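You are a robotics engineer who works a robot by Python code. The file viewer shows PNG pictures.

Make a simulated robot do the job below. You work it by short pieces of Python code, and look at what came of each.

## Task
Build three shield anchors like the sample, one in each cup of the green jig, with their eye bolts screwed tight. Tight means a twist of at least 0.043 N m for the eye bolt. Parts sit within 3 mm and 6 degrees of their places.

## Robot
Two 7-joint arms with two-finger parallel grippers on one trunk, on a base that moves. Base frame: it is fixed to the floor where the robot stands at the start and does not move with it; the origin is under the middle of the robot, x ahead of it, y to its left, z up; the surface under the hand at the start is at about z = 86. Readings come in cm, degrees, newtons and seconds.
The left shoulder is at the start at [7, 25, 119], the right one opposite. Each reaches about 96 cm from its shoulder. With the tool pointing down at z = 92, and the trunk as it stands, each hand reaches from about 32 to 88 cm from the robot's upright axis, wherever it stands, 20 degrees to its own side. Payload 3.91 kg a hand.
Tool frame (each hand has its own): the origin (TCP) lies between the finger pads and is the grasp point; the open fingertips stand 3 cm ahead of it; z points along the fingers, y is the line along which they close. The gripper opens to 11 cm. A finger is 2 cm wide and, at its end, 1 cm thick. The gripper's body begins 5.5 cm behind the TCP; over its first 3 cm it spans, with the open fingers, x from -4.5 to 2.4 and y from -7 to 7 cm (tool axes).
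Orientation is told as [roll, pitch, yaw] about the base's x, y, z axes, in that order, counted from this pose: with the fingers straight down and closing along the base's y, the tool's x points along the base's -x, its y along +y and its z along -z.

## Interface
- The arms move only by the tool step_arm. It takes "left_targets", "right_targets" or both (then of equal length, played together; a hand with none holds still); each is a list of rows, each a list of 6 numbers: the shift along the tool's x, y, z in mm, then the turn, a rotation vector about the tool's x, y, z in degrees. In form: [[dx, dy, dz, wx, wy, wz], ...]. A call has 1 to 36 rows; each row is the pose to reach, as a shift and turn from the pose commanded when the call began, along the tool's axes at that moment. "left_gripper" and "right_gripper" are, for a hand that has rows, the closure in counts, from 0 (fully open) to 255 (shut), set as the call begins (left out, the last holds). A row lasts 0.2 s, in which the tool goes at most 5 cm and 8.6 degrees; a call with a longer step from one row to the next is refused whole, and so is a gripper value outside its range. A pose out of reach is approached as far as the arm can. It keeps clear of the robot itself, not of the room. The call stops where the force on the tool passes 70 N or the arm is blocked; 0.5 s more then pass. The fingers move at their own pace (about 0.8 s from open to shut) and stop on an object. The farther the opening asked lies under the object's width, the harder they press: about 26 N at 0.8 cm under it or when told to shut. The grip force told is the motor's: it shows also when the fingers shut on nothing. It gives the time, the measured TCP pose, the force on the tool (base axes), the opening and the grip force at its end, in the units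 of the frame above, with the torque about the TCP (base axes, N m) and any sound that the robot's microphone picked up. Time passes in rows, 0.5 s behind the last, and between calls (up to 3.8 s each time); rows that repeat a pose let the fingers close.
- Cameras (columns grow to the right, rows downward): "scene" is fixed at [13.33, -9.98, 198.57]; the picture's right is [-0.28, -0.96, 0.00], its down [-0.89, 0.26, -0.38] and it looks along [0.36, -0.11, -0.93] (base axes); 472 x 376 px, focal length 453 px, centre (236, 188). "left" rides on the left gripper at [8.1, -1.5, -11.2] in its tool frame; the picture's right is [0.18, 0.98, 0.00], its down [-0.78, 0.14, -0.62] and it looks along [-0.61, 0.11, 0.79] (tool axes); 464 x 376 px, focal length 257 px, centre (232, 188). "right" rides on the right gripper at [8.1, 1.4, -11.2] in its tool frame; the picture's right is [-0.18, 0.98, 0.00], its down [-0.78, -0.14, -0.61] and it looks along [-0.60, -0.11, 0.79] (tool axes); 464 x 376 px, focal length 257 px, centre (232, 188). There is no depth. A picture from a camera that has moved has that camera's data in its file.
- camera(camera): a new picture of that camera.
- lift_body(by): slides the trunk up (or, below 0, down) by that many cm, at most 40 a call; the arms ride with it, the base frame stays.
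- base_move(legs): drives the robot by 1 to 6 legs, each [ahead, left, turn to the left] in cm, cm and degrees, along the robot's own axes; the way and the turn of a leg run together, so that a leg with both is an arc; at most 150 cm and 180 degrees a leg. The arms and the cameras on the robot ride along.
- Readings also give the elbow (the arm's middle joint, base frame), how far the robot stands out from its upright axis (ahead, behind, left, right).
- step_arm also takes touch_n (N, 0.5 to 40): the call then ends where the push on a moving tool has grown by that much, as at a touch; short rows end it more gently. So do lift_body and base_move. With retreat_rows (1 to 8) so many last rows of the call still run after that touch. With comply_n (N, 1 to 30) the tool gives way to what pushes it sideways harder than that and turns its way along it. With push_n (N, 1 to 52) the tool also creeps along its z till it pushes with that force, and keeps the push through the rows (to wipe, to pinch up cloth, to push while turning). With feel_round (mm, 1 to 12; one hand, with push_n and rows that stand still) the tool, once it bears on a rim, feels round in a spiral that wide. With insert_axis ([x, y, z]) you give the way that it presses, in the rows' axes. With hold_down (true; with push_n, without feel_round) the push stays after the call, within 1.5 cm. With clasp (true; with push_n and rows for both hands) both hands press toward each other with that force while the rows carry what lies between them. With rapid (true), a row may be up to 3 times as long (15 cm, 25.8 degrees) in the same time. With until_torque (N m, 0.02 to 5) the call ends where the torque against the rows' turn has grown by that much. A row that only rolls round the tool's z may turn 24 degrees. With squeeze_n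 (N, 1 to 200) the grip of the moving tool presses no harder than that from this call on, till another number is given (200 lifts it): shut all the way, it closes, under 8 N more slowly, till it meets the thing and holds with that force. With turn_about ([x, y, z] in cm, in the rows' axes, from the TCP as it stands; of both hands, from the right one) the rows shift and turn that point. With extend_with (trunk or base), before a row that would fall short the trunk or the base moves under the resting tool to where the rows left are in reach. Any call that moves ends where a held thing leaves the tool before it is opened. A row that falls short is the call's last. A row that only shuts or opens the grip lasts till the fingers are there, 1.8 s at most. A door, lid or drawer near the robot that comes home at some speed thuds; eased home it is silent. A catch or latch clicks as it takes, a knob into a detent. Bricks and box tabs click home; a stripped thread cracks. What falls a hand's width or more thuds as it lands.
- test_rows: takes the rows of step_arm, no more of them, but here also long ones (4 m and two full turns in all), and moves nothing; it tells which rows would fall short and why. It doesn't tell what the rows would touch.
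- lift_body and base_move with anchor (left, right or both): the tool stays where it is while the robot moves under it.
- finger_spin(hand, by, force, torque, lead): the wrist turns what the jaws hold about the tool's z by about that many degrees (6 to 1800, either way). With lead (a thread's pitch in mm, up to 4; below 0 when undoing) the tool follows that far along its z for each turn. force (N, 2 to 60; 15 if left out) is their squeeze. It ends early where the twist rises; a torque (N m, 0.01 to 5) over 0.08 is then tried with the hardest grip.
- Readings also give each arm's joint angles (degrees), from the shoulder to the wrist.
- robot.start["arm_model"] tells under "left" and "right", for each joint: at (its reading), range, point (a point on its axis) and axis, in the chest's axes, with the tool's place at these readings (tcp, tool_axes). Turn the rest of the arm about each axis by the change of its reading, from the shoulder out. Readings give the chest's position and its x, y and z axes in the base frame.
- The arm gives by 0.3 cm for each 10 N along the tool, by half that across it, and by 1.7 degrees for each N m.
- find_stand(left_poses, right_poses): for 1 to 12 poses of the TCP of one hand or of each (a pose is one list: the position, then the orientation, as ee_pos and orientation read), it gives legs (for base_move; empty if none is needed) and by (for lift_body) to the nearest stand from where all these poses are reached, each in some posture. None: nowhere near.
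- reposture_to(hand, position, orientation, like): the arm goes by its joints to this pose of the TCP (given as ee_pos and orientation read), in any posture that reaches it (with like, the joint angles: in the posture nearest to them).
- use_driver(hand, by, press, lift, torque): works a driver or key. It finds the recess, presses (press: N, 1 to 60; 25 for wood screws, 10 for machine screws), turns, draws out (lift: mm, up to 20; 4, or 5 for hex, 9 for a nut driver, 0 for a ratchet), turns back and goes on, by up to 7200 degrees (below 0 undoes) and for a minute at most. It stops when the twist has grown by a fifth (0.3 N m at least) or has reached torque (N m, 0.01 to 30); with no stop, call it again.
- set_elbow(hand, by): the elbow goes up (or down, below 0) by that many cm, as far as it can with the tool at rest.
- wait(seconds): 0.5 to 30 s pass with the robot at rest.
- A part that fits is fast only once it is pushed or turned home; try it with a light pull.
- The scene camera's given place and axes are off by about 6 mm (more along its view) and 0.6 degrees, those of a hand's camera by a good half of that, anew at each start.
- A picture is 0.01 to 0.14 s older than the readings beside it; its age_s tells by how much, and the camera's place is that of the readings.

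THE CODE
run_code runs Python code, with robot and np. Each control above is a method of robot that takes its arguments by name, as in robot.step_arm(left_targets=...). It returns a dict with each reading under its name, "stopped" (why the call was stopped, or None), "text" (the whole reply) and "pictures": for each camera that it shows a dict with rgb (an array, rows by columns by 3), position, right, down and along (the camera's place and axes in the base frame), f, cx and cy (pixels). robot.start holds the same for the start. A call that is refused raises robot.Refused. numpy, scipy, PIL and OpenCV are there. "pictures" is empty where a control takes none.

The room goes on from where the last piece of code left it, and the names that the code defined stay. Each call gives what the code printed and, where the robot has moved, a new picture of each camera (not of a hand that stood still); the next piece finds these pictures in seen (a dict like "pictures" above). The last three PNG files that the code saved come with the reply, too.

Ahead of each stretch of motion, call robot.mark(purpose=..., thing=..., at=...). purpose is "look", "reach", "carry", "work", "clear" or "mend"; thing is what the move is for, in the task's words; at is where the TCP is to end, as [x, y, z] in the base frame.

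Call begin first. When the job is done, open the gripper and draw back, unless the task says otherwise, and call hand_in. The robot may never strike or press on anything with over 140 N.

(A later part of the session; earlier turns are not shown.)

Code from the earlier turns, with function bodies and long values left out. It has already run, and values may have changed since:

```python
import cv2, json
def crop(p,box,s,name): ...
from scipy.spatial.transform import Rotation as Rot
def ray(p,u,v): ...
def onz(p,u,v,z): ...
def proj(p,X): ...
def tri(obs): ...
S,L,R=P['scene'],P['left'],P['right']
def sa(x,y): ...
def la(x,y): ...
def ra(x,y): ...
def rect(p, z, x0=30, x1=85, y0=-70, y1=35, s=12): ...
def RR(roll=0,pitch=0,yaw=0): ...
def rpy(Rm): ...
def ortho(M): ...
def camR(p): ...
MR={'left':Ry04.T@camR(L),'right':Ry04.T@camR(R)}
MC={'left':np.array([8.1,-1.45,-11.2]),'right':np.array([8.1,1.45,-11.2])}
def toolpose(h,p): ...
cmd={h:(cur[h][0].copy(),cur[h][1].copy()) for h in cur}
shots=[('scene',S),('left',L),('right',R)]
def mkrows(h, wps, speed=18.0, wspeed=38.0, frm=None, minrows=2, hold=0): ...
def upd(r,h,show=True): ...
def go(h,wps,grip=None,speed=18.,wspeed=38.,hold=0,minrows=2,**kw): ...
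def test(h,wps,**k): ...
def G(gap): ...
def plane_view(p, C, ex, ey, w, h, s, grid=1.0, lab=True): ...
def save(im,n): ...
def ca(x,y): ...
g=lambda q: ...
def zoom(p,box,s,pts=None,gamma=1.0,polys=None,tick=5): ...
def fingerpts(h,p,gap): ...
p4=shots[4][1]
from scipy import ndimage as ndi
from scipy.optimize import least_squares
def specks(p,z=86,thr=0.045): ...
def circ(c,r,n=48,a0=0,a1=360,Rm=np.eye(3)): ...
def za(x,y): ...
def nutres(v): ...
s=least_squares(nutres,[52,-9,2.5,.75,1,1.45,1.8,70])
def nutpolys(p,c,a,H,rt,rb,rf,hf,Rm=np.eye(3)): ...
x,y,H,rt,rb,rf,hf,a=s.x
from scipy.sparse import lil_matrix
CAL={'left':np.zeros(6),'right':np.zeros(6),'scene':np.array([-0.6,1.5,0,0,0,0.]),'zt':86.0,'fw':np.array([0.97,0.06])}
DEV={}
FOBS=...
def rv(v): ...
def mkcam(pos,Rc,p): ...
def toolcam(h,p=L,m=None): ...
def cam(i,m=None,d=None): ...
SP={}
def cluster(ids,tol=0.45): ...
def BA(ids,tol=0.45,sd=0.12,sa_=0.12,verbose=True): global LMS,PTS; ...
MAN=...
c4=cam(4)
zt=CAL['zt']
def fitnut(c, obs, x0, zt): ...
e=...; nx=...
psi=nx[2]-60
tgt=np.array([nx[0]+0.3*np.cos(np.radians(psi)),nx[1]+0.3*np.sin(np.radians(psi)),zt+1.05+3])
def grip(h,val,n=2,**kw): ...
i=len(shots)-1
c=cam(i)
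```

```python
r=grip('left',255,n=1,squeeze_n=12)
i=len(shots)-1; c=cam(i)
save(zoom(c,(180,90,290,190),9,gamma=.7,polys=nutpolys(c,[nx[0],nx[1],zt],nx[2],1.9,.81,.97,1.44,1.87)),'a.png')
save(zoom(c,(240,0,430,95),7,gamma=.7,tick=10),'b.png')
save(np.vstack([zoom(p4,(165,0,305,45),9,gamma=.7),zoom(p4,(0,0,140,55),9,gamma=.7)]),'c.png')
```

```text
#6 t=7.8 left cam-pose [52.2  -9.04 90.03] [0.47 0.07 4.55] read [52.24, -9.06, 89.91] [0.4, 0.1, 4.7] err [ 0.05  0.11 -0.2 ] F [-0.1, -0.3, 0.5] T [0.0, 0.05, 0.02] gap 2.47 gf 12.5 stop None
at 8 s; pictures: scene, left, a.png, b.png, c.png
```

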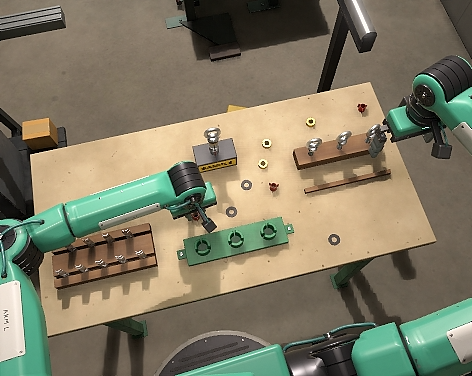

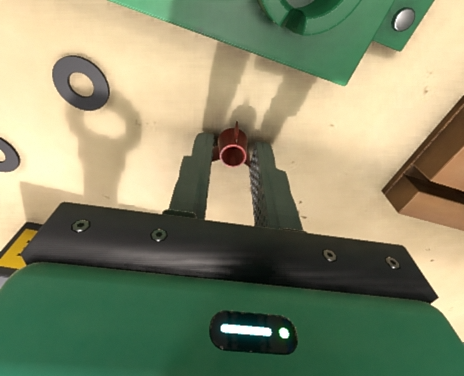

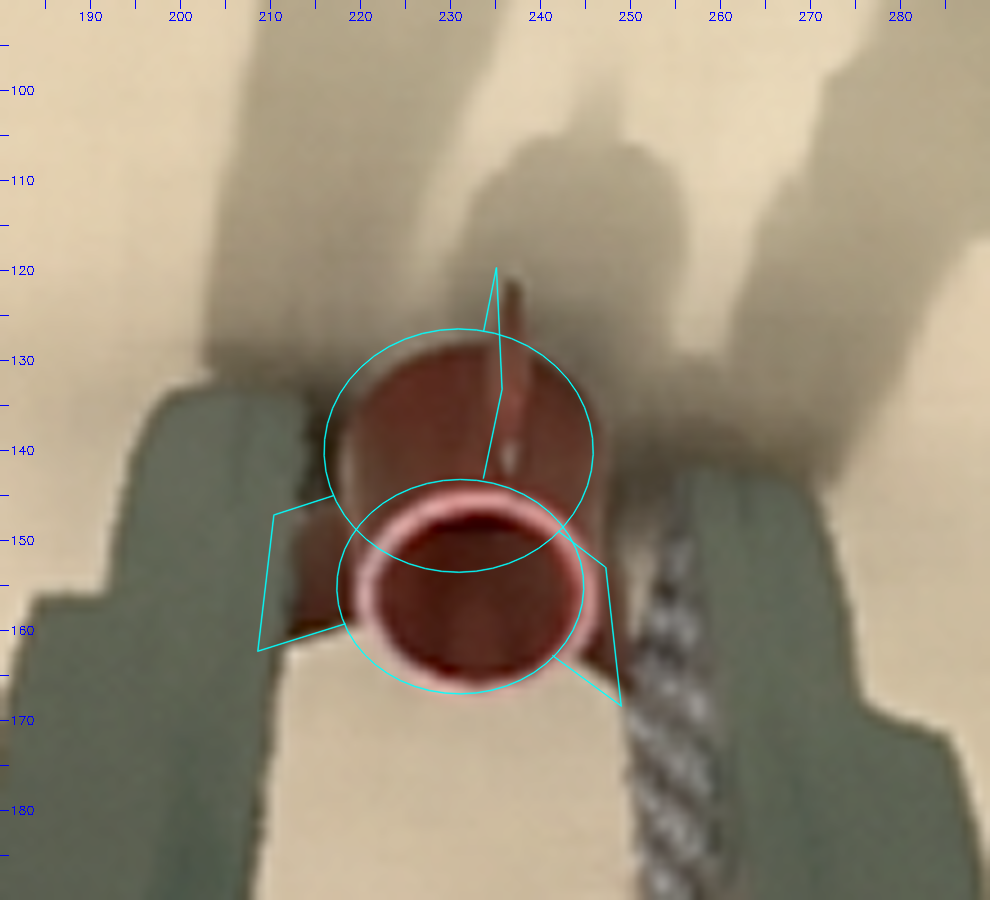

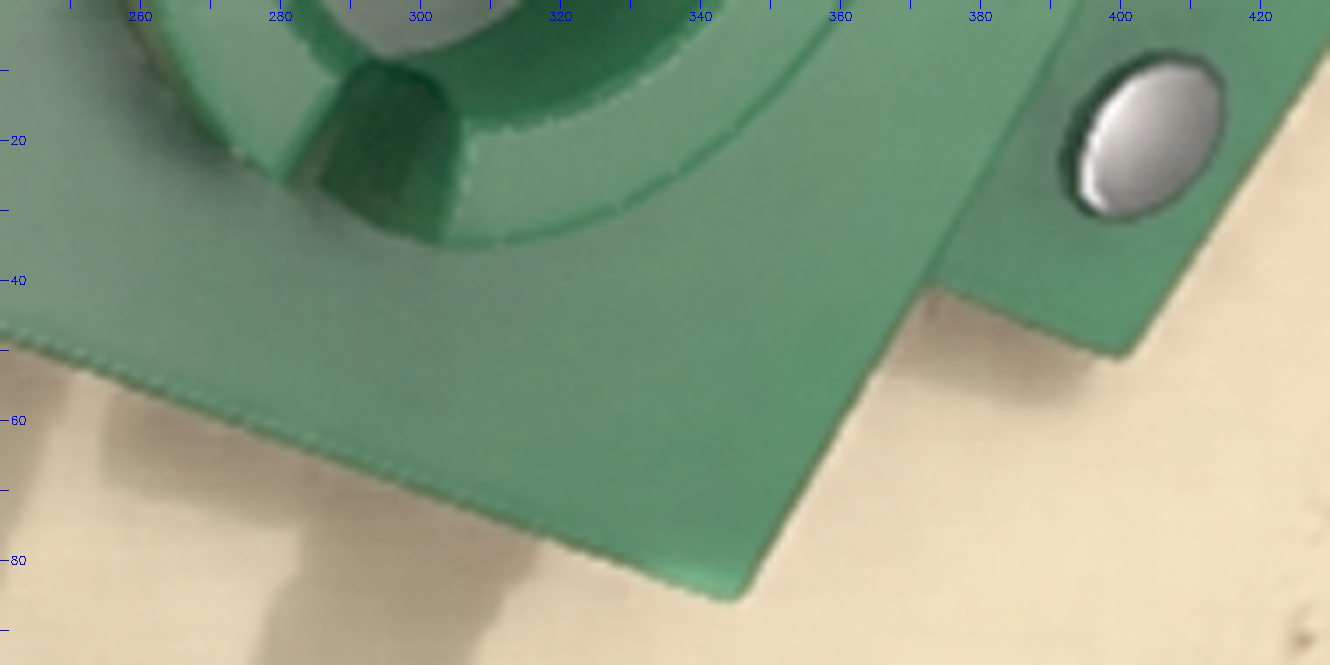

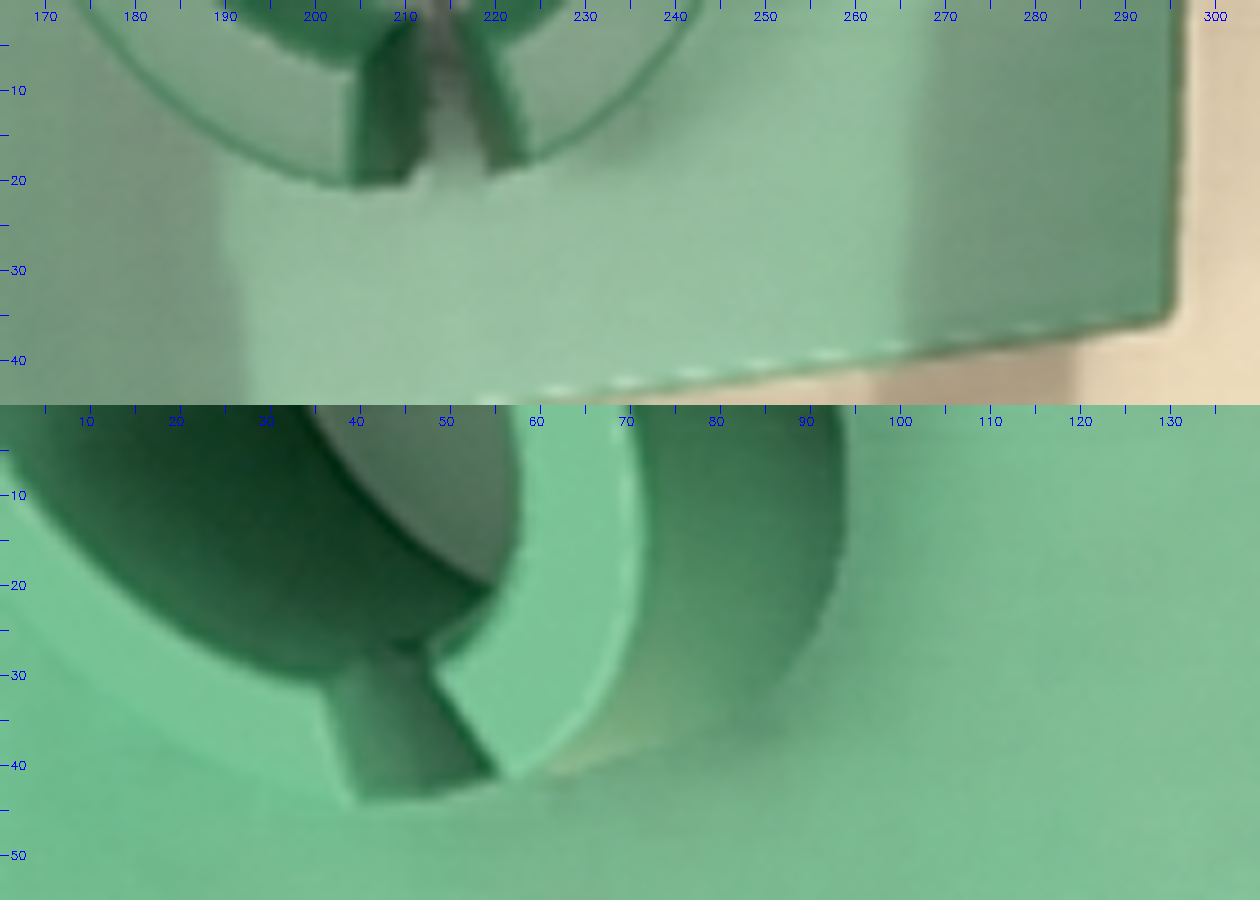

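```python
MAN+=[('s1oa',4,204,20.8),('s1ob',4,223.5,18.0),('s1ia',4,204.3,7.3),('s1ib',4,220.3,4.7),('s1oa',6,280.3,26.5),('s1ob',6,303,34.8),('s1ia',6,288.8,10.7),('s1ib',6,306,17.3),
      ('jc',4,295.8,35.8),('jc',6,345.3,86.8),('jc',1,219.6,33.2),('scr',6,404.5,19.8),('scr',1,235.3,3.3)]
FOBS+=[('left',2.47,1,1,255.5,141.8)]
IDS=[1,4,5,6,3,2,0]
BA(IDS)
print({k:np.round(v,2).tolist() for k,v in PTS.items()})
save(np.hstack([plane_view(cam(k),[43,-9,89.3],[0,-1,0],[1,0,0],7,7,60) for k in (4,6,0)]),'a.png')
save(plane_view(cam(4),[43,-17.7,89.3],[0,-1,0],[1,0,0],7,7,80),'b.png')
```

```text
cost 103.9 n 150 LM 32
left [-0.1  -0.04  0.03 -0.    0.12 -0.14] +- [0.05 0.04 0.06 0.1  0.16 0.11]
right [-0.26  0.15  0.42 -0.51  0.09  0.16] +- [0.06 0.07 0.06 0.2  0.21 0.13]
scene [-0.07  0.35 -0.02  0.68  0.23 -0.11] +- [0.5  0.43 0.36 0.2  0.26 0.12]
zt 86.12 0.11 fw [0.966 0.066]
  1 left 20 [-0.03  0.07 -0.09 -0.01  0.04 -0.07]
  4 left 12 [ 0.08 -0.08 -0.05  0.01  0.05 -0.01]
  5 left 11 [-0.01  0.06 -0.03  0.09 -0.02  0.07]
  6 left 11 [-0.01 -0.04  0.07 -0.04 -0.06  0.01]
  3 left 6 [ 0.02  0.    0.07 -0.02 -0.01  0.01]
  2 right 6 [-0.05 -0.02  0.03  0.01  0.01  0.03]
{'btl': [69.35, -13.06, 91.18], 'btr': [68.95, -23.7, 91.16], 'ftr': [63.37, -23.57, 90.97], 'jc': [46.7, -4.4, 87.47], 'n1': [51.66, -9.1, 88.5], 'n3': [69.86, -62.64, 87.54], 'r1': [61.25, -30.26, 87.03], 'r2': [66.74, -33.1, 87.09], 'r3': [69.74, -47.09, 87.06], 's1ia': [44.4, -9.09, 90.22], 's1ib': [44.43, -8.35, 89.97], 's1oa': [44.92, -9.22, 90.29], 's1ob': [44.96, -8.29, 90.22], 'scr': [43.34, -3.02, 86.91], 'w1': [50.64, -18.31, 86.2], 'w2': [56.77, -24.23, 86.35]}
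at 8 s; pictures: a.png, b.png
```

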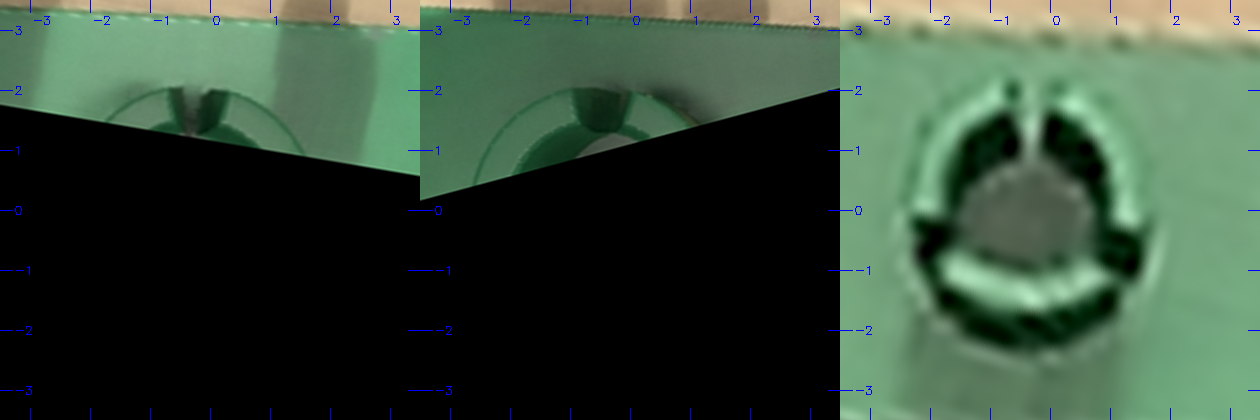

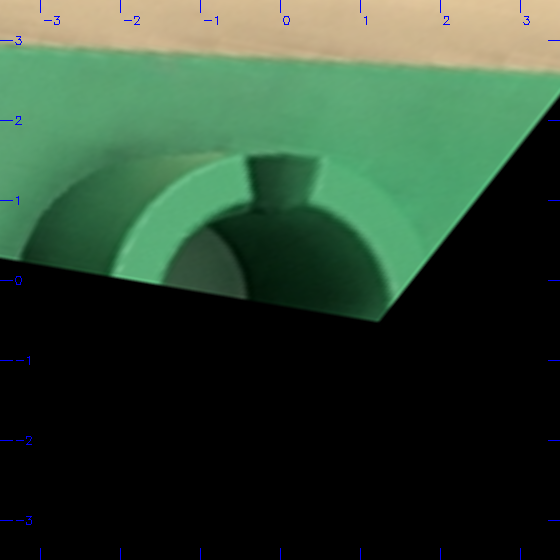

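```python
cmd['left']=cam(6)['tool']
CUP={1:np.array([43.0,-8.67])}; JY=-2.5; ZR=90.2
off=np.array([0.31,0.0,3.97])
Rp=RR(0,0,JY+60)
tgt=np.array([*CUP[1],ZR+0.6])-Rp@off
robot.mark(purpose="carry",thing="first red cone nut",at=tgt.round(1).tolist())
p0=cmd['left'][0]
r=go('left',[((p0[0]-0.6,p0[1],93.2),RR(0,0,10)),((47.5,-8.7,95.7),RR(0,0,35)),(tgt,Rp)],speed=14)
i=len(shots)-1; IDS.append(i); BA(IDS,verbose=3); c=cam(i)
save(zoom(c,(170,70,300,190),8,gamma=.7,polys=[proj(c,circ([*CUP[1],ZR],r_)) for r_ in(2,1.45)]),'a.png')
```

```text
#7 t=10.2 left cam-pose [43.09 -8.43 94.69] [-0.2   0.32 57.3 ] read [43.04, -8.33, 94.66] [-0.3, 0.2, 57.2] err [-0.07 -0.02 -0.08] F [-0.2, -0.4, -0.2] T [-0.02, -0.01, 0.05] gap 2.47 gf 12.2 stop None
    ["left joints allow a turn about the tool's z of: [140.0, -200.0]"]
cost 115.7 n 170 LM 35
left [-0.1  -0.03  0.03  0.    0.12 -0.14] +- [0.05 0.03 0.06 0.1  0.13 0.11]
right [-0.26  0.15  0.42 -0.48  0.08  0.16] +- [0.06 0.07 0.06 0.2  0.21 0.13]
scene [-0.12  0.31 -0.03  0.69  0.21 -0.09] +- [0.49 0.4  0.36 0.19 0.25 0.11]
zt 86.09 0.1 fw [0.966 0.065]
  3 left 6 [ 0.03  0.    0.05 -0.02 -0.01  0.05]
  2 right 6 [-0.05 -0.02  0.02  0.01  0.01  0.04]
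  7 left 10 [-0.04  0.03  0.1   0.03 -0.02 -0.11]
at 10 s; pictures: scene, left, a.png
```

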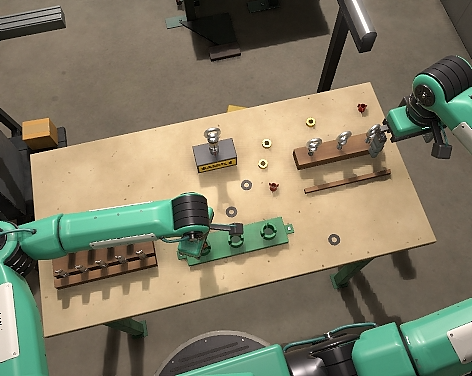

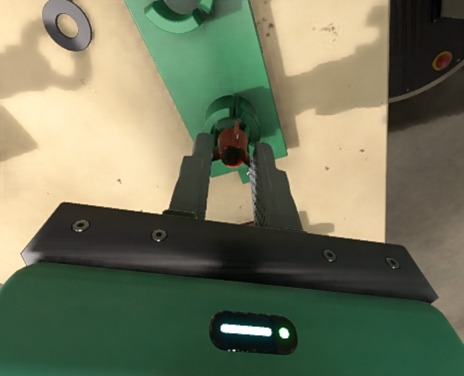

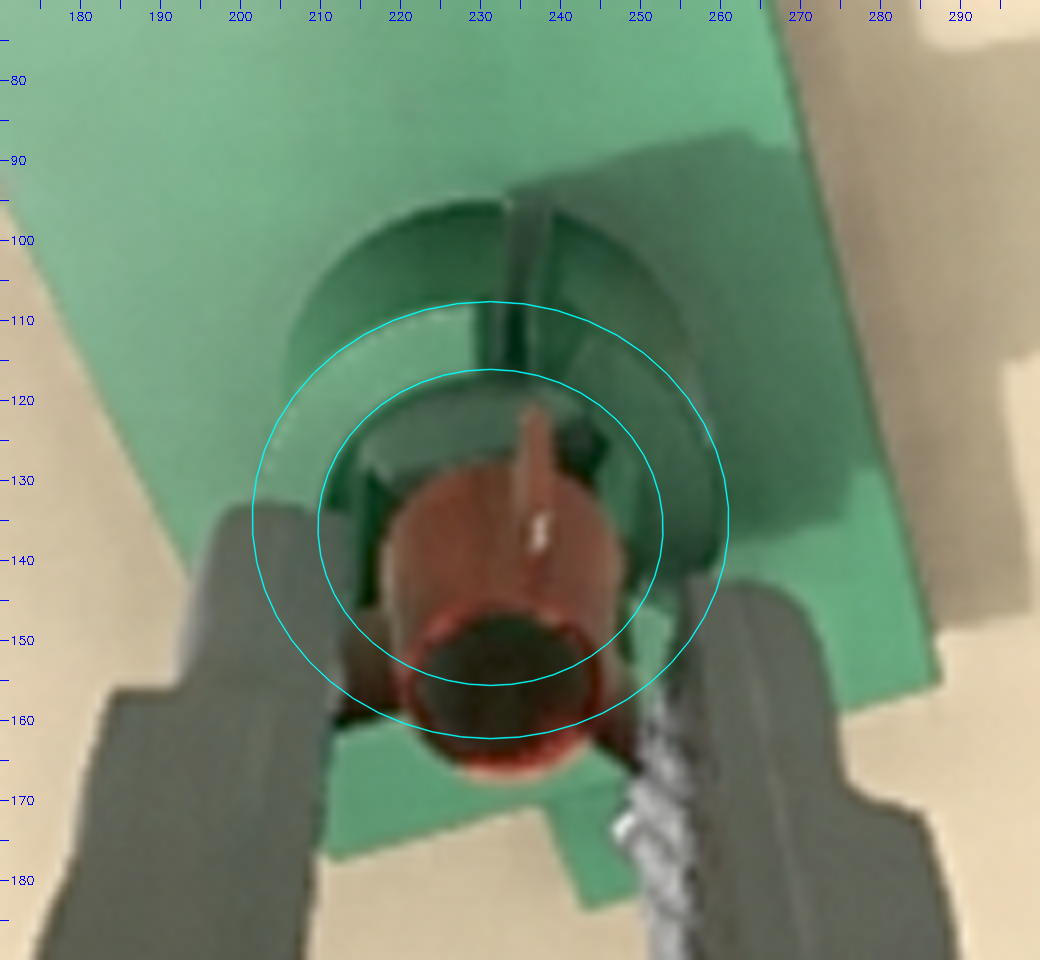

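```python
cmd['left']=cam(7)['tool']
tgt=np.array([*CUP[1],ZR+0.12-0.97])-Rp@off
robot.mark(purpose="carry",thing="first red cone nut",at=tgt.round(1).tolist())
r=go('left',[(tgt,Rp)],speed=2.5,touch_n=4)
i=len(shots)-1; c=cam(i)
save(zoom(c,(170,70,300,190),8,gamma=.7,polys=[proj(c,circ([*CUP[1],ZR],r_)) for r_ in(2,1.45)]),'a.png')
```

```text
#8 t=11.5 left cam-pose [43.27 -8.53 93.52] [ 0.15 -0.18 57.73] read [43.22, -8.5, 93.41] [0.1, -0.1, 57.8] err [ 0.11 -0.12  0.2 ] F [-0.9, 0.7, 0.3] T [0.07, 0.03, 0.01] gap 2.47 gf 12.7 stop None
    ["left joints allow a turn about the tool's z of: [140.0, -200.0]"]
at 12 s; pictures: scene, left, a.png
```

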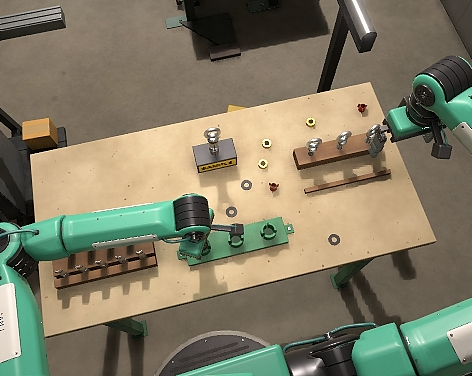

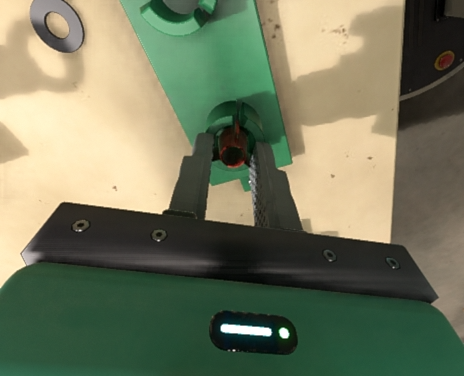

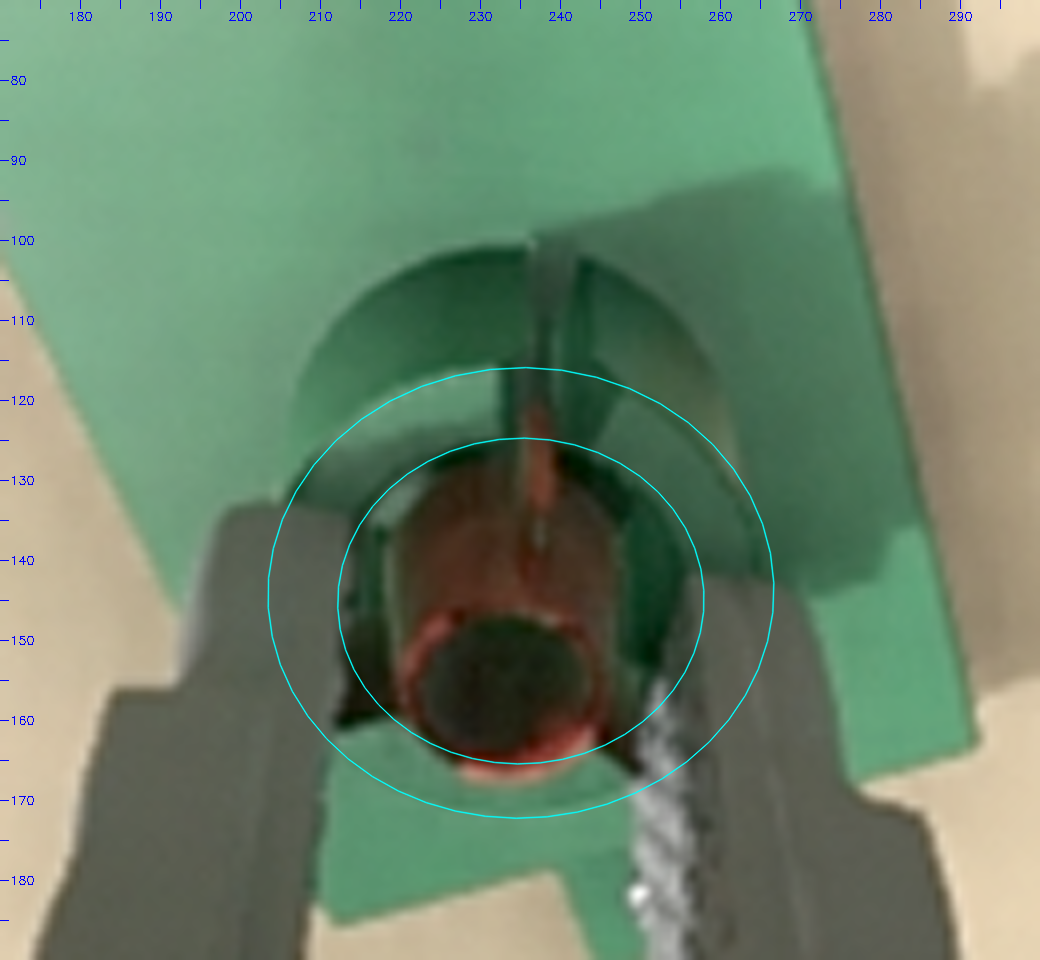

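```python
def blend(h,i,g=0.5,gr=0.4):
    t,Rt=cam(i)['tool']; p0,Rc=cmd[h]
    cmd[h]=(p0+g*(t-p0),Rc@rv(gr*Rot.from_matrix(Rc.T@Rt).as_rotvec(degrees=True)))
IDS.append(8)
robot.mark(purpose="clear",thing="first red cone nut",at=(cmd['left'][0]+[0,0,0]).round(1).tolist())
r=grip('left',G(3.8),n=1)
i=len(shots)-1; IDS.append(i); BA(IDS,verbose=3); c=cam(i); print(c['tool'][0],cmd['left'][0])
save(np.hstack([zoom(c,(190,85,280,185),7,gamma=.6),zoom(c,(190,85,280,185),7,gamma=.6,polys=[proj(c,circ([*CUP[1],ZR],r_)) for r_ in(2,1.45)]+nutpolys(c,[*CUP[1],87.45],JY,1.9,.81,.97,1.44,1.87))]),'a.png')
```

```text
#9 t=12.3 left cam-pose [43.24 -8.6  93.37] [-0.07 -0.23 57.7 ] read [43.2, -8.45, 93.25] [-0.2, -0.2, 57.9] err [ 0.07 -0.19  0.05] F [0.5, -0.2, -0.5] T [0.0, -0.01, 0.01] gap 3.76 gf 0.2 stop None
cost 149.9 n 236 LM 46
left [-0.1  -0.05  0.05 -0.04  0.11 -0.16] +- [0.04 0.03 0.06 0.09 0.12 0.11]
right [-0.26  0.16  0.43 -0.47  0.07  0.17] +- [0.06 0.07 0.06 0.19 0.21 0.13]
scene [-0.25  0.24 -0.02  0.71  0.15 -0.07] +- [0.48 0.39 0.36 0.19 0.25 0.11]
zt 86.09 0.1 fw [0.966 0.063]
  7 left 17 [-0.04 -0.01  0.13  0.04  0.01 -0.06]
  8 left 20 [-0.03  0.03 -0.06  0.06 -0.   -0.06]
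  9 left 15 [ 0.03  0.08  0.01 -0.05 -0.04 -0.04]
[43.2678067  -8.5200799  93.38420836] [43.16656288 -8.40854865 93.32      ]
at 12 s; pictures: scene, left, a.png
```

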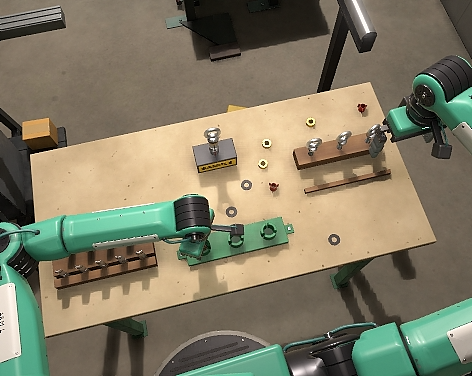

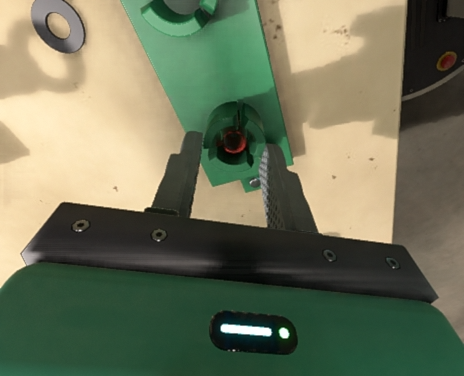

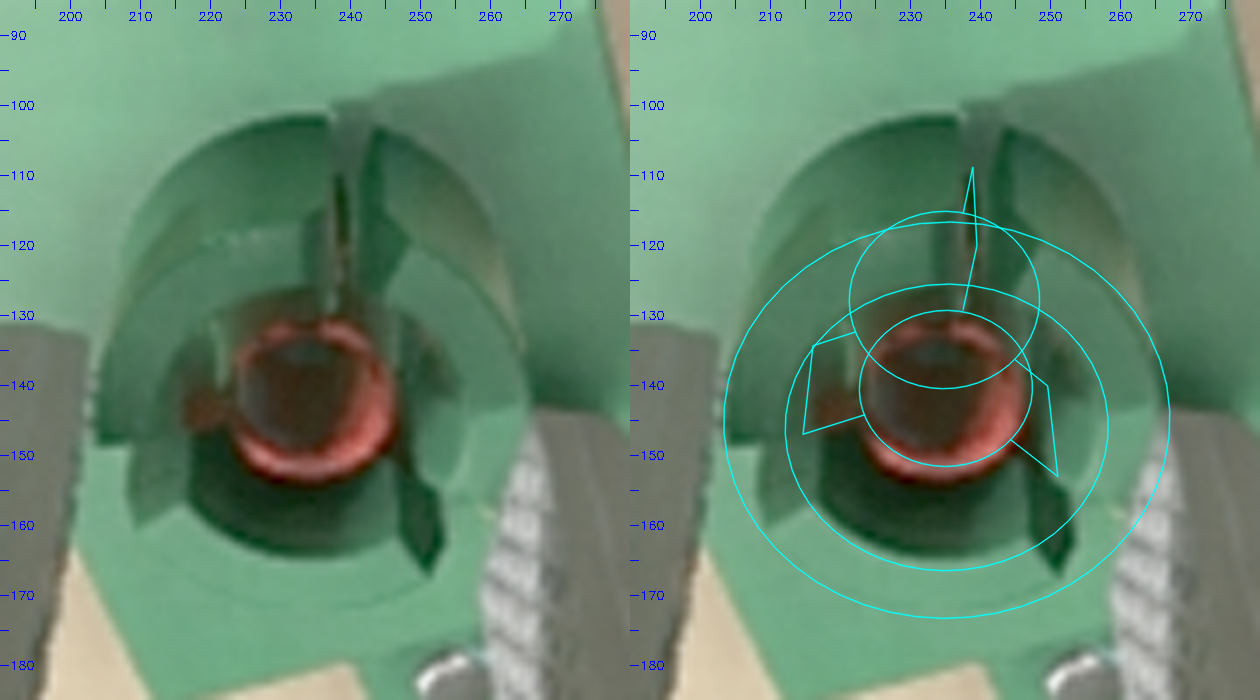

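```python
save(zoom(L,(255,0,464,145),6,gamma=.8,tick=10),'a.png')
c1=cam(1); c0=cam(0)
def sb(x,y): return (40+x/8,200+y/8)
print('rack corners',tri([(c1,*la(807,247)),(cam(4),1228/3,287/3)])[0],tri([(c1,*la(797,293)),(cam(4),1233/3,376/3),(c0,*sb(868,184))]))
tops=[(sb(692,248),la(940,305)),(sb(528,285),la(1046,328)),(sb(370,322),la(1146,352)),(sb(214,358),la(1242,378)),(sb(795,418),la(947,122)),(sb(635,456),la(1066,156)),(sb(474,494),la(1181,190)),(sb(312,532),la(1290,222))]
for a,b in tops: print(np.round(tri([(c0,*a),(c1,*b)])[0],2))
save(np.vstack([plane_view(c0,[50,16,z],[0,-1,0],[1,0,0],32,14,36) for z in(93.5,)]+[plane_view(c1,[50,16,93.5],[0,-1,0],[1,0,0],32,14,36)]),'b.png')
save(np.hstack([plane_view(cam(k),[53.5,-30.3,88],[0,-1,0],[1,0,0],6,6,70) for k in (1,2,0)]),'c.png')
```

```text
rack corners [51.5533231   3.35045566 86.93911372] (array([53.18663478,  3.0921361 , 88.32900764]), [array([-1. , -0.1]), array([ 0.7, -0.5]), array([-0.5,  0. ])])
[50.69  7.84 94.23]
[51.1  12.88 93.53]
[51.37 17.67 93.37]
[51.6  22.31 93.53]
[44.73  5.96 93.62]
[45.01 10.77 93.39]
[45.27 15.57 93.39]
[45.53 20.34 93.39]
at 12 s; pictures: a.png, b.png, c.png
```

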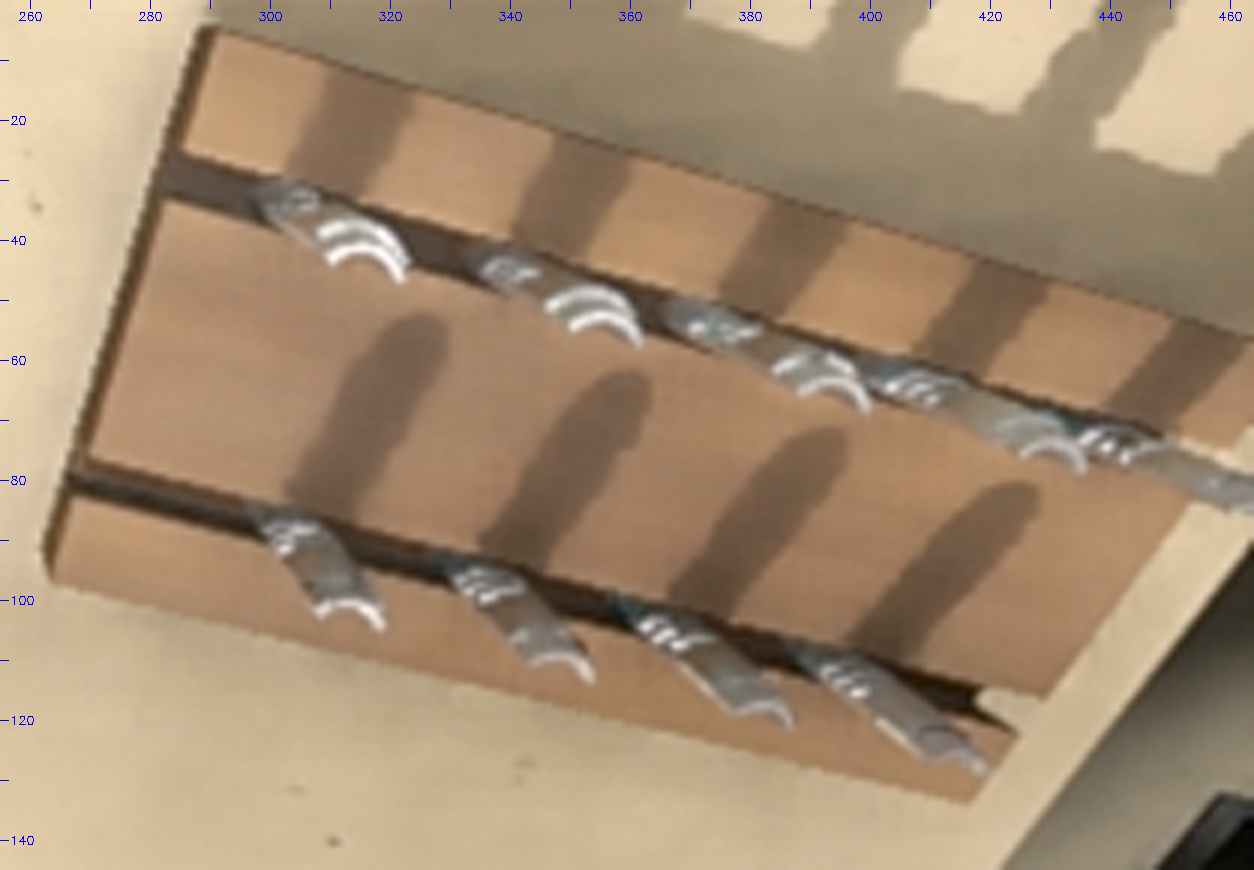

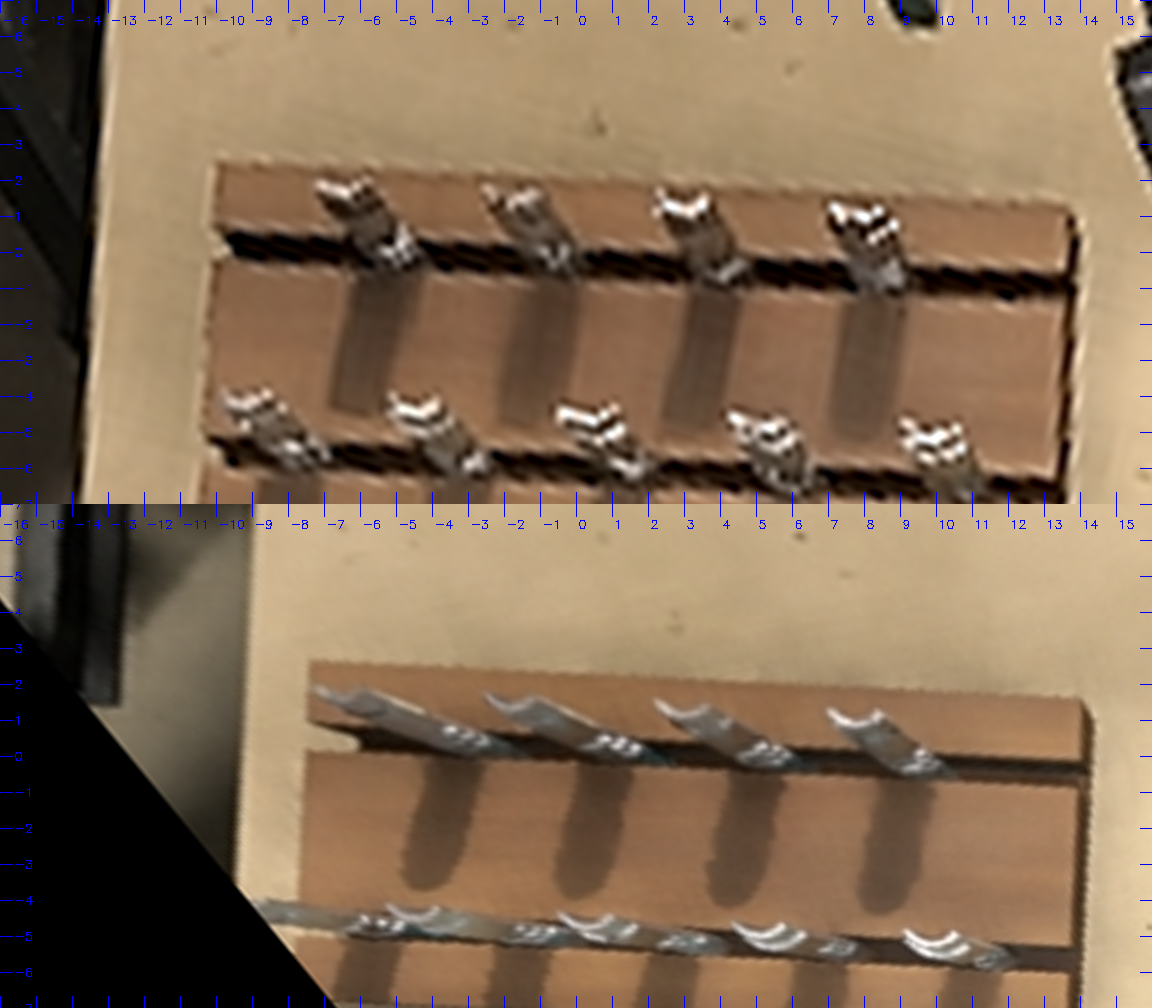

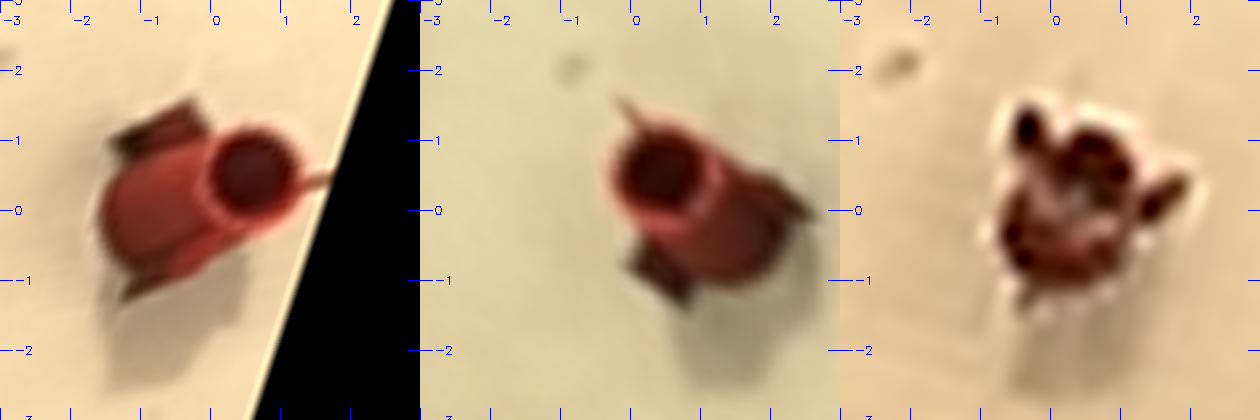

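```python
blend('left',9)
p0=cmd['left'][0]
tgt=np.array([44.75,5.96,97.7])
robot.mark(purpose="reach",thing="first shell",at=tgt.tolist())
r=go('left',[((p0[0],p0[1]+0.7,96.0),RR(0,0,60)),((44,-2,98.6),RR(0,0,75)),(tgt,RR(0,0,87))],grip=G(3.4))
i=len(shots)-1; IDS.append(i); BA(IDS,verbose=2); c=cam(i); print(c['tool'][0])
save(zoom(c,(180,60,300,190),8,gamma=.8),'a.png')
```

```text
#10 t=14.3 left cam-pose [44.71  6.   97.5 ] [-3.000e-02  2.000e-02  8.738e+01] read [44.78, 6.13, 97.62] [0.1, 0.1, 87.4] err [-0.04  0.04 -0.2 ] F [-0.6, 0.2, -0.3] T [0.0, -0.01, 0.02] gap 3.45 gf 0.0 stop None
    ["left joints allow a turn about the tool's z of: [170.0, -180.0]"]
cost 165.5 n 260 LM 48
left [-0.1  -0.05  0.03 -0.05  0.14 -0.16] +- [0.04 0.03 0.05 0.08 0.11 0.1 ]
right [-0.25  0.16  0.42 -0.46  0.08  0.16] +- [0.06 0.07 0.06 0.19 0.21 0.13]
scene [-0.27  0.21  0.04  0.73  0.16 -0.06] +- [0.48 0.38 0.34 0.18 0.25 0.11]
zt 86.07 0.09 fw [0.967 0.066]
  9 left 15 [ 0.02  0.1  -0.01 -0.04 -0.05 -0.04]
  10 left 12 [ 0.03 -0.11  0.14 -0.05  0.02 -0.03]
[44.73947297  5.89078931 97.63562396]
at 14 s; pictures: scene, left, a.png
```

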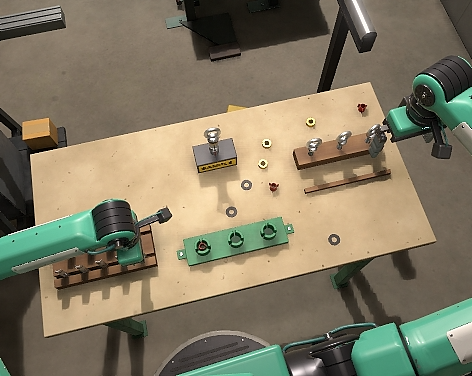

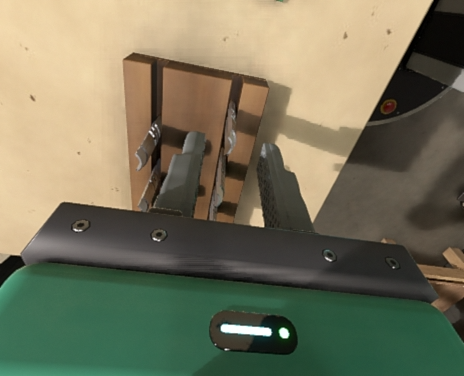

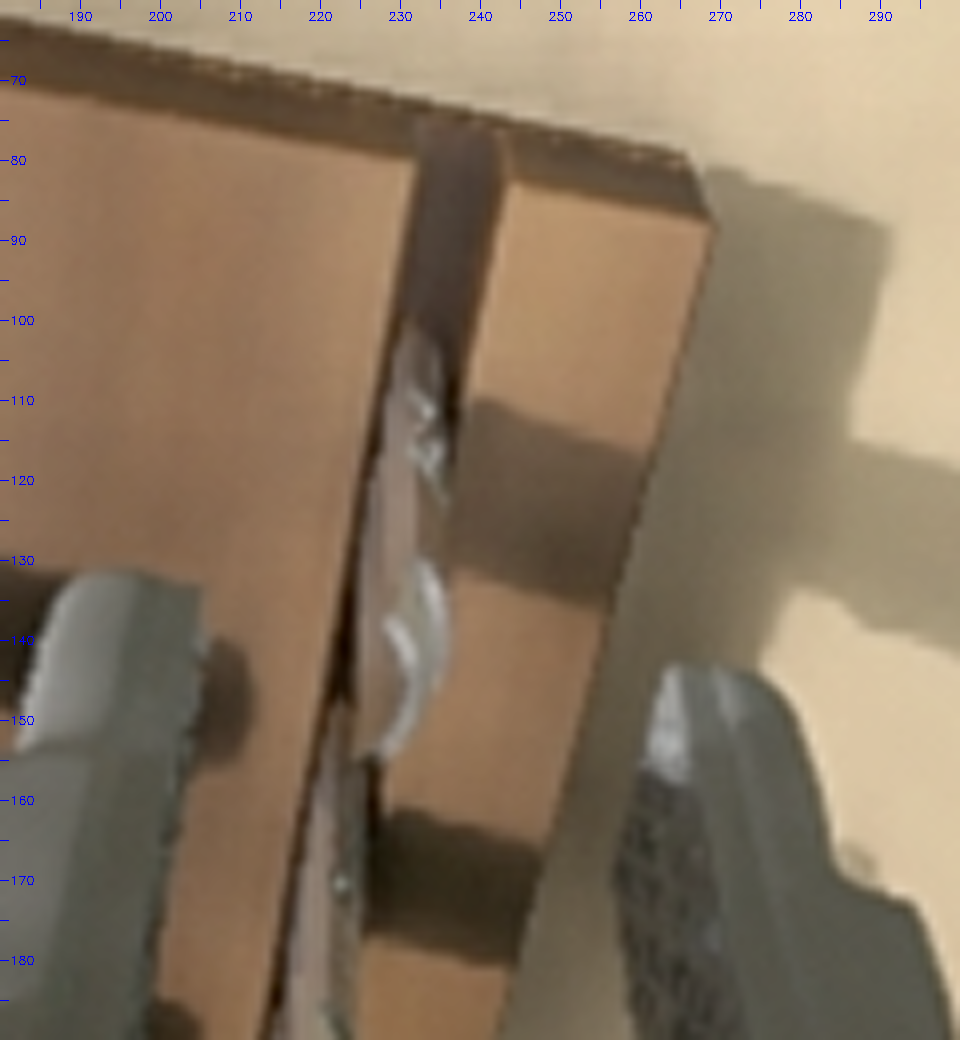

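```python
tgt=np.array([54.1,-31.0,93.6])
robot.mark(purpose="reach",thing="second red cone nut",at=tgt.tolist())
r=go('right',[((52.3,-35,102),RR(0,0,-18)),(tgt,RR(0,0,-26))],grip=G(4.6))
i=len(shots)-1; IDS.append(i); c=cam(i)
save(zoom(c,(185,90,285,180),10,gamma=.7),'a.png')
save(np.hstack([zoom(c,(155,135,215,215),9,gamma=.6),zoom(c,(250,120,310,200),9,gamma=.6)]),'b.png')
```

```text
#11 t=17.7 right cam-pose [ 53.98 -30.98  93.89] [ -0.06  -0.07 -25.94] read [53.98, -30.91, 94.03] [0.0, -0.1, -26.0] err [-0.12  0.02  0.29] F [-1.0, -0.3, -0.8] T [-0.03, 0.0, 0.01] gap 4.61 gf 0.2 stop None
    ["right joints allow a turn about the tool's z of: [100.0, -250.0]"]
at 18 s; pictures: scene, right, a.png, b.png
```

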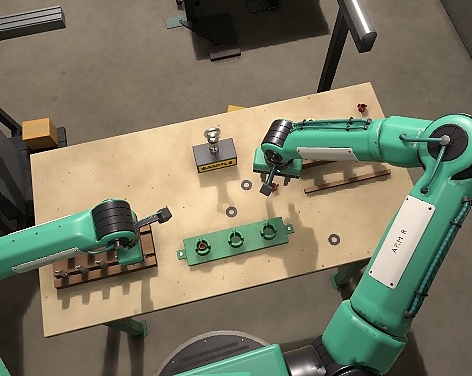

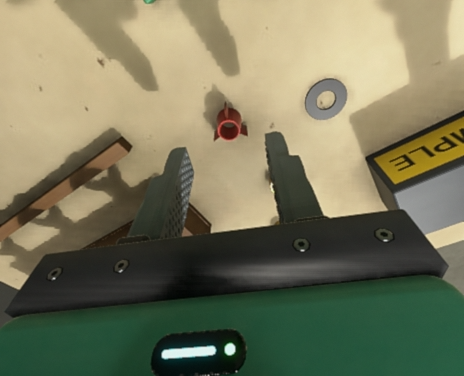

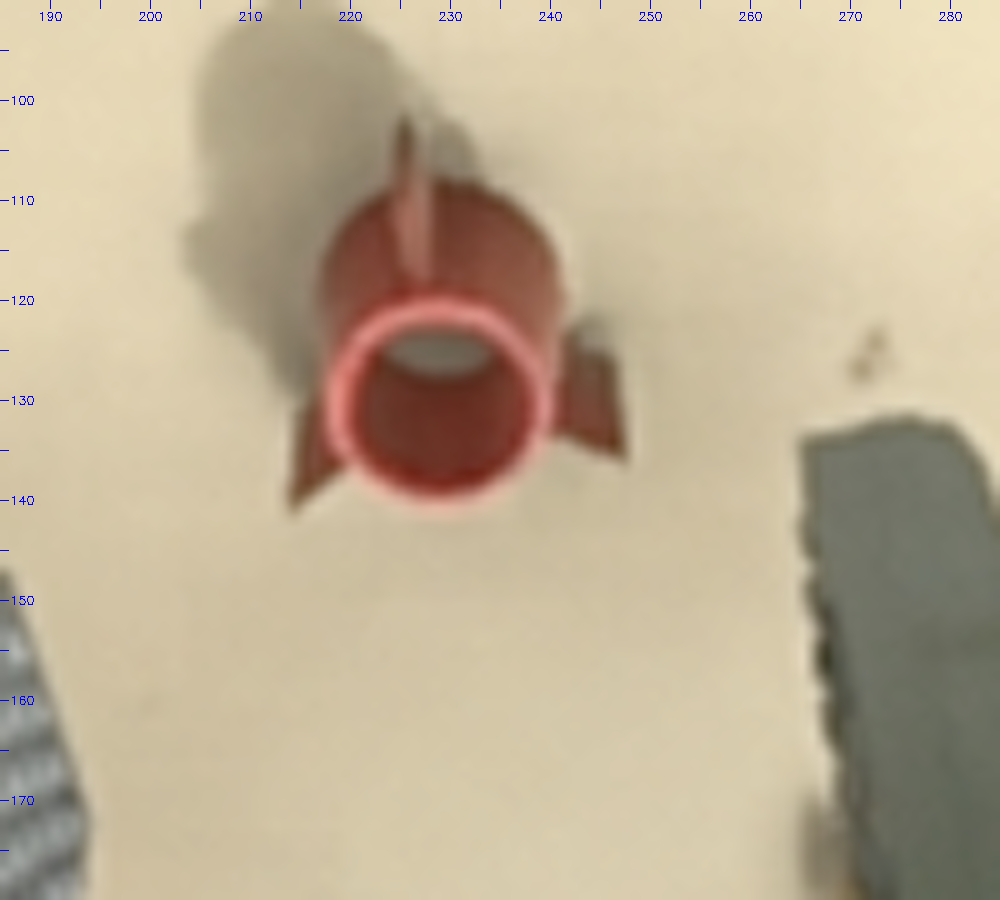

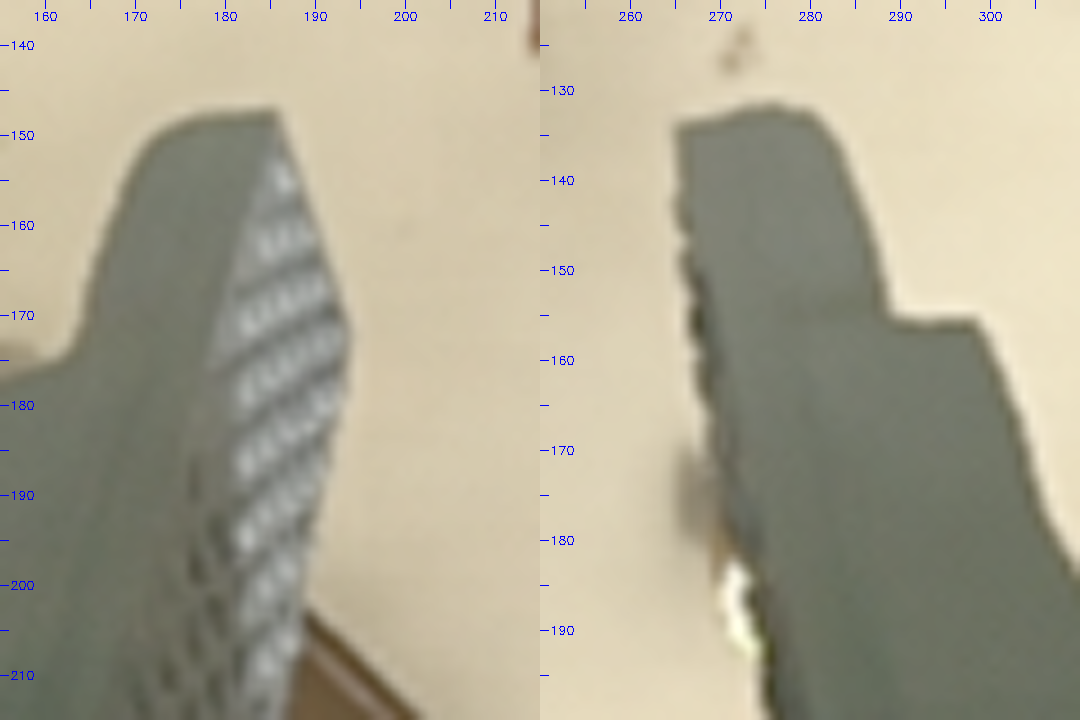

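```python
FOBS+=[('right',4.61,1,-1,185.7,146.9),('right',4.61,-1,-1,194.2,172.5),('right',4.61,1,1,264.8,133.7)]
def ellcenter(i,X,rad,dark=True):
    # centre of a flat dark washer near X, as a pixel
    c=cam(i); im=plane_view(c,X,[0,-1,0],[1,0,0],2*rad+1.2,2*rad+1.2,60,grid=0).astype(float)
    m=(im[...,0]-im[...,2])<0.45*np.median((im[...,0]-im[...,2])[:6]); lab,n=ndi.label(m)
    k=np.argmax(np.bincount(lab.ravel())[1:])+1; m=ndi.binary_fill_holes(lab==k); v,u=ndi.center_of_mass(m)
    Y=np.array(X)+[(im.shape[0]/2-v-.5)/60,(im.shape[1]/2-u-.5)/60,0]
    return proj(c,Y),Y,np.sqrt(m.sum()/np.pi)/60
for n,ii in (('w2',[1,2,11]),('w1',[1,4,5,6,8,9])):
    for k in ii:
        uv,Y,rad=ellcenter(k,[*PTS[n][:2],86.25],1.5); print(n,k,np.round(Y,2),round(rad,3))
        MAN[:]=[m for m in MAN if not(m[0]==n and m[1]==k)]+[(n,k,*uv)]
MAN+=[('n2',11,229.0,130.3),('n2',1,9.3,54.3),('n2',2,383.3,93.5)]
BA(IDS,verbose=3); print(PTS['n2'],PTS['w1'],PTS['w2'])
c=cam(11); zt=CAL['zt']
def fitnut(c,obs,x0,zt,H=2.1,hf=1.8):
    def f(v):
        x,y,a=v; res=[]
        for kind,k,u,w in obs:
            if kind=='top': X=[x,y,zt+H]
            else: X=[x+1.44*np.cos(np.radians(a+120*k)),y+1.44*np.sin(np.radians(a+120*k)),zt+(hf if kind=='ft' else 0)]
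            res+=list(proj(c,X)-[u,w])
        return res
    s=least_squares(f,x0); return s.x,np.round(s.fun,1)
for H,hf in((1.9,1.87),(2.1,1.8),(2.0,1.8)):
    print(fitnut(c,[('top',0,229.0,130.3),('fb',1,225.5,101.2),('fb',0,246.3,125.2),('ft',0,247.8,136.5),('ft',2,214,141.8)],[54,-31,34],zt,H,hf))
print(c['tool'][0])
```

```text
w2 1 [ 56.85 -24.26  86.25] 1.405
w2 2 [ 56.92 -24.2   86.25] 1.407
w2 11 [ 56.81 -24.32  86.25] 1.465
w1 1 [ 50.69 -18.28  86.25] 1.428
w1 4 [ 50.64 -18.23  86.25] 1.478
w1 5 [ 50.64 -18.22  86.25] 1.487
w1 6 [ 50.64 -18.23  86.25] 1.488
w1 8 [ 50.41 -18.78  86.25] 1.787
w1 9 [ 50.41 -18.78  86.25] 1.776
cost 227.9 n 293 LM 50
left [-0.07 -0.04  0.01 -0.02  0.07 -0.14] +- [0.04 0.03 0.05 0.07 0.1  0.09]
right [-0.22  0.2   0.41 -0.32  0.06  0.14] +- [0.06 0.04 0.05 0.13 0.2  0.1 ]
scene [-0.33  0.14  0.15  0.76  0.15 -0.07] +- [0.46 0.36 0.31 0.17 0.24 0.1 ]
zt 86.06 0.08 fw [0.965 0.078]
  9 left 15 [ 0.03  0.1  -0.05 -0.02 -0.04 -0.02]
  10 left 12 [ 0.03 -0.11  0.12 -0.05  0.02 -0.03]
  11 right 7 [-0.01  0.01  0.13 -0.04  0.03  0.06]
[ 53.8700867  -30.84269715  88.06077962] [ 51.20724993 -18.96162475  84.81342448] [ 56.85794153 -24.28070819  86.21821667]
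(array([ 53.90569156, -30.85107101,  33.78165676]), array([-0.1, -0. , -0. , -0.2,  0.2,  0.2, -0. , -0.1, -0.1,  0.1]))
(array([ 53.90028851, -30.84641353,  33.64954056]), array([-0.1,  1.2,  0. , -0.3,  0.2,  0.2, -0.1, -0.6, -0. , -0.5]))
(array([ 53.90857449, -30.85289054,  33.73800717]), array([-0.1,  0.7, -0. , -0.2,  0.2,  0.3, -0.1, -0.5, -0. , -0.3]))
[ 53.96963996 -30.96967763  94.02514828]
at 18 s; pictures: none, as the robot has not moved
```

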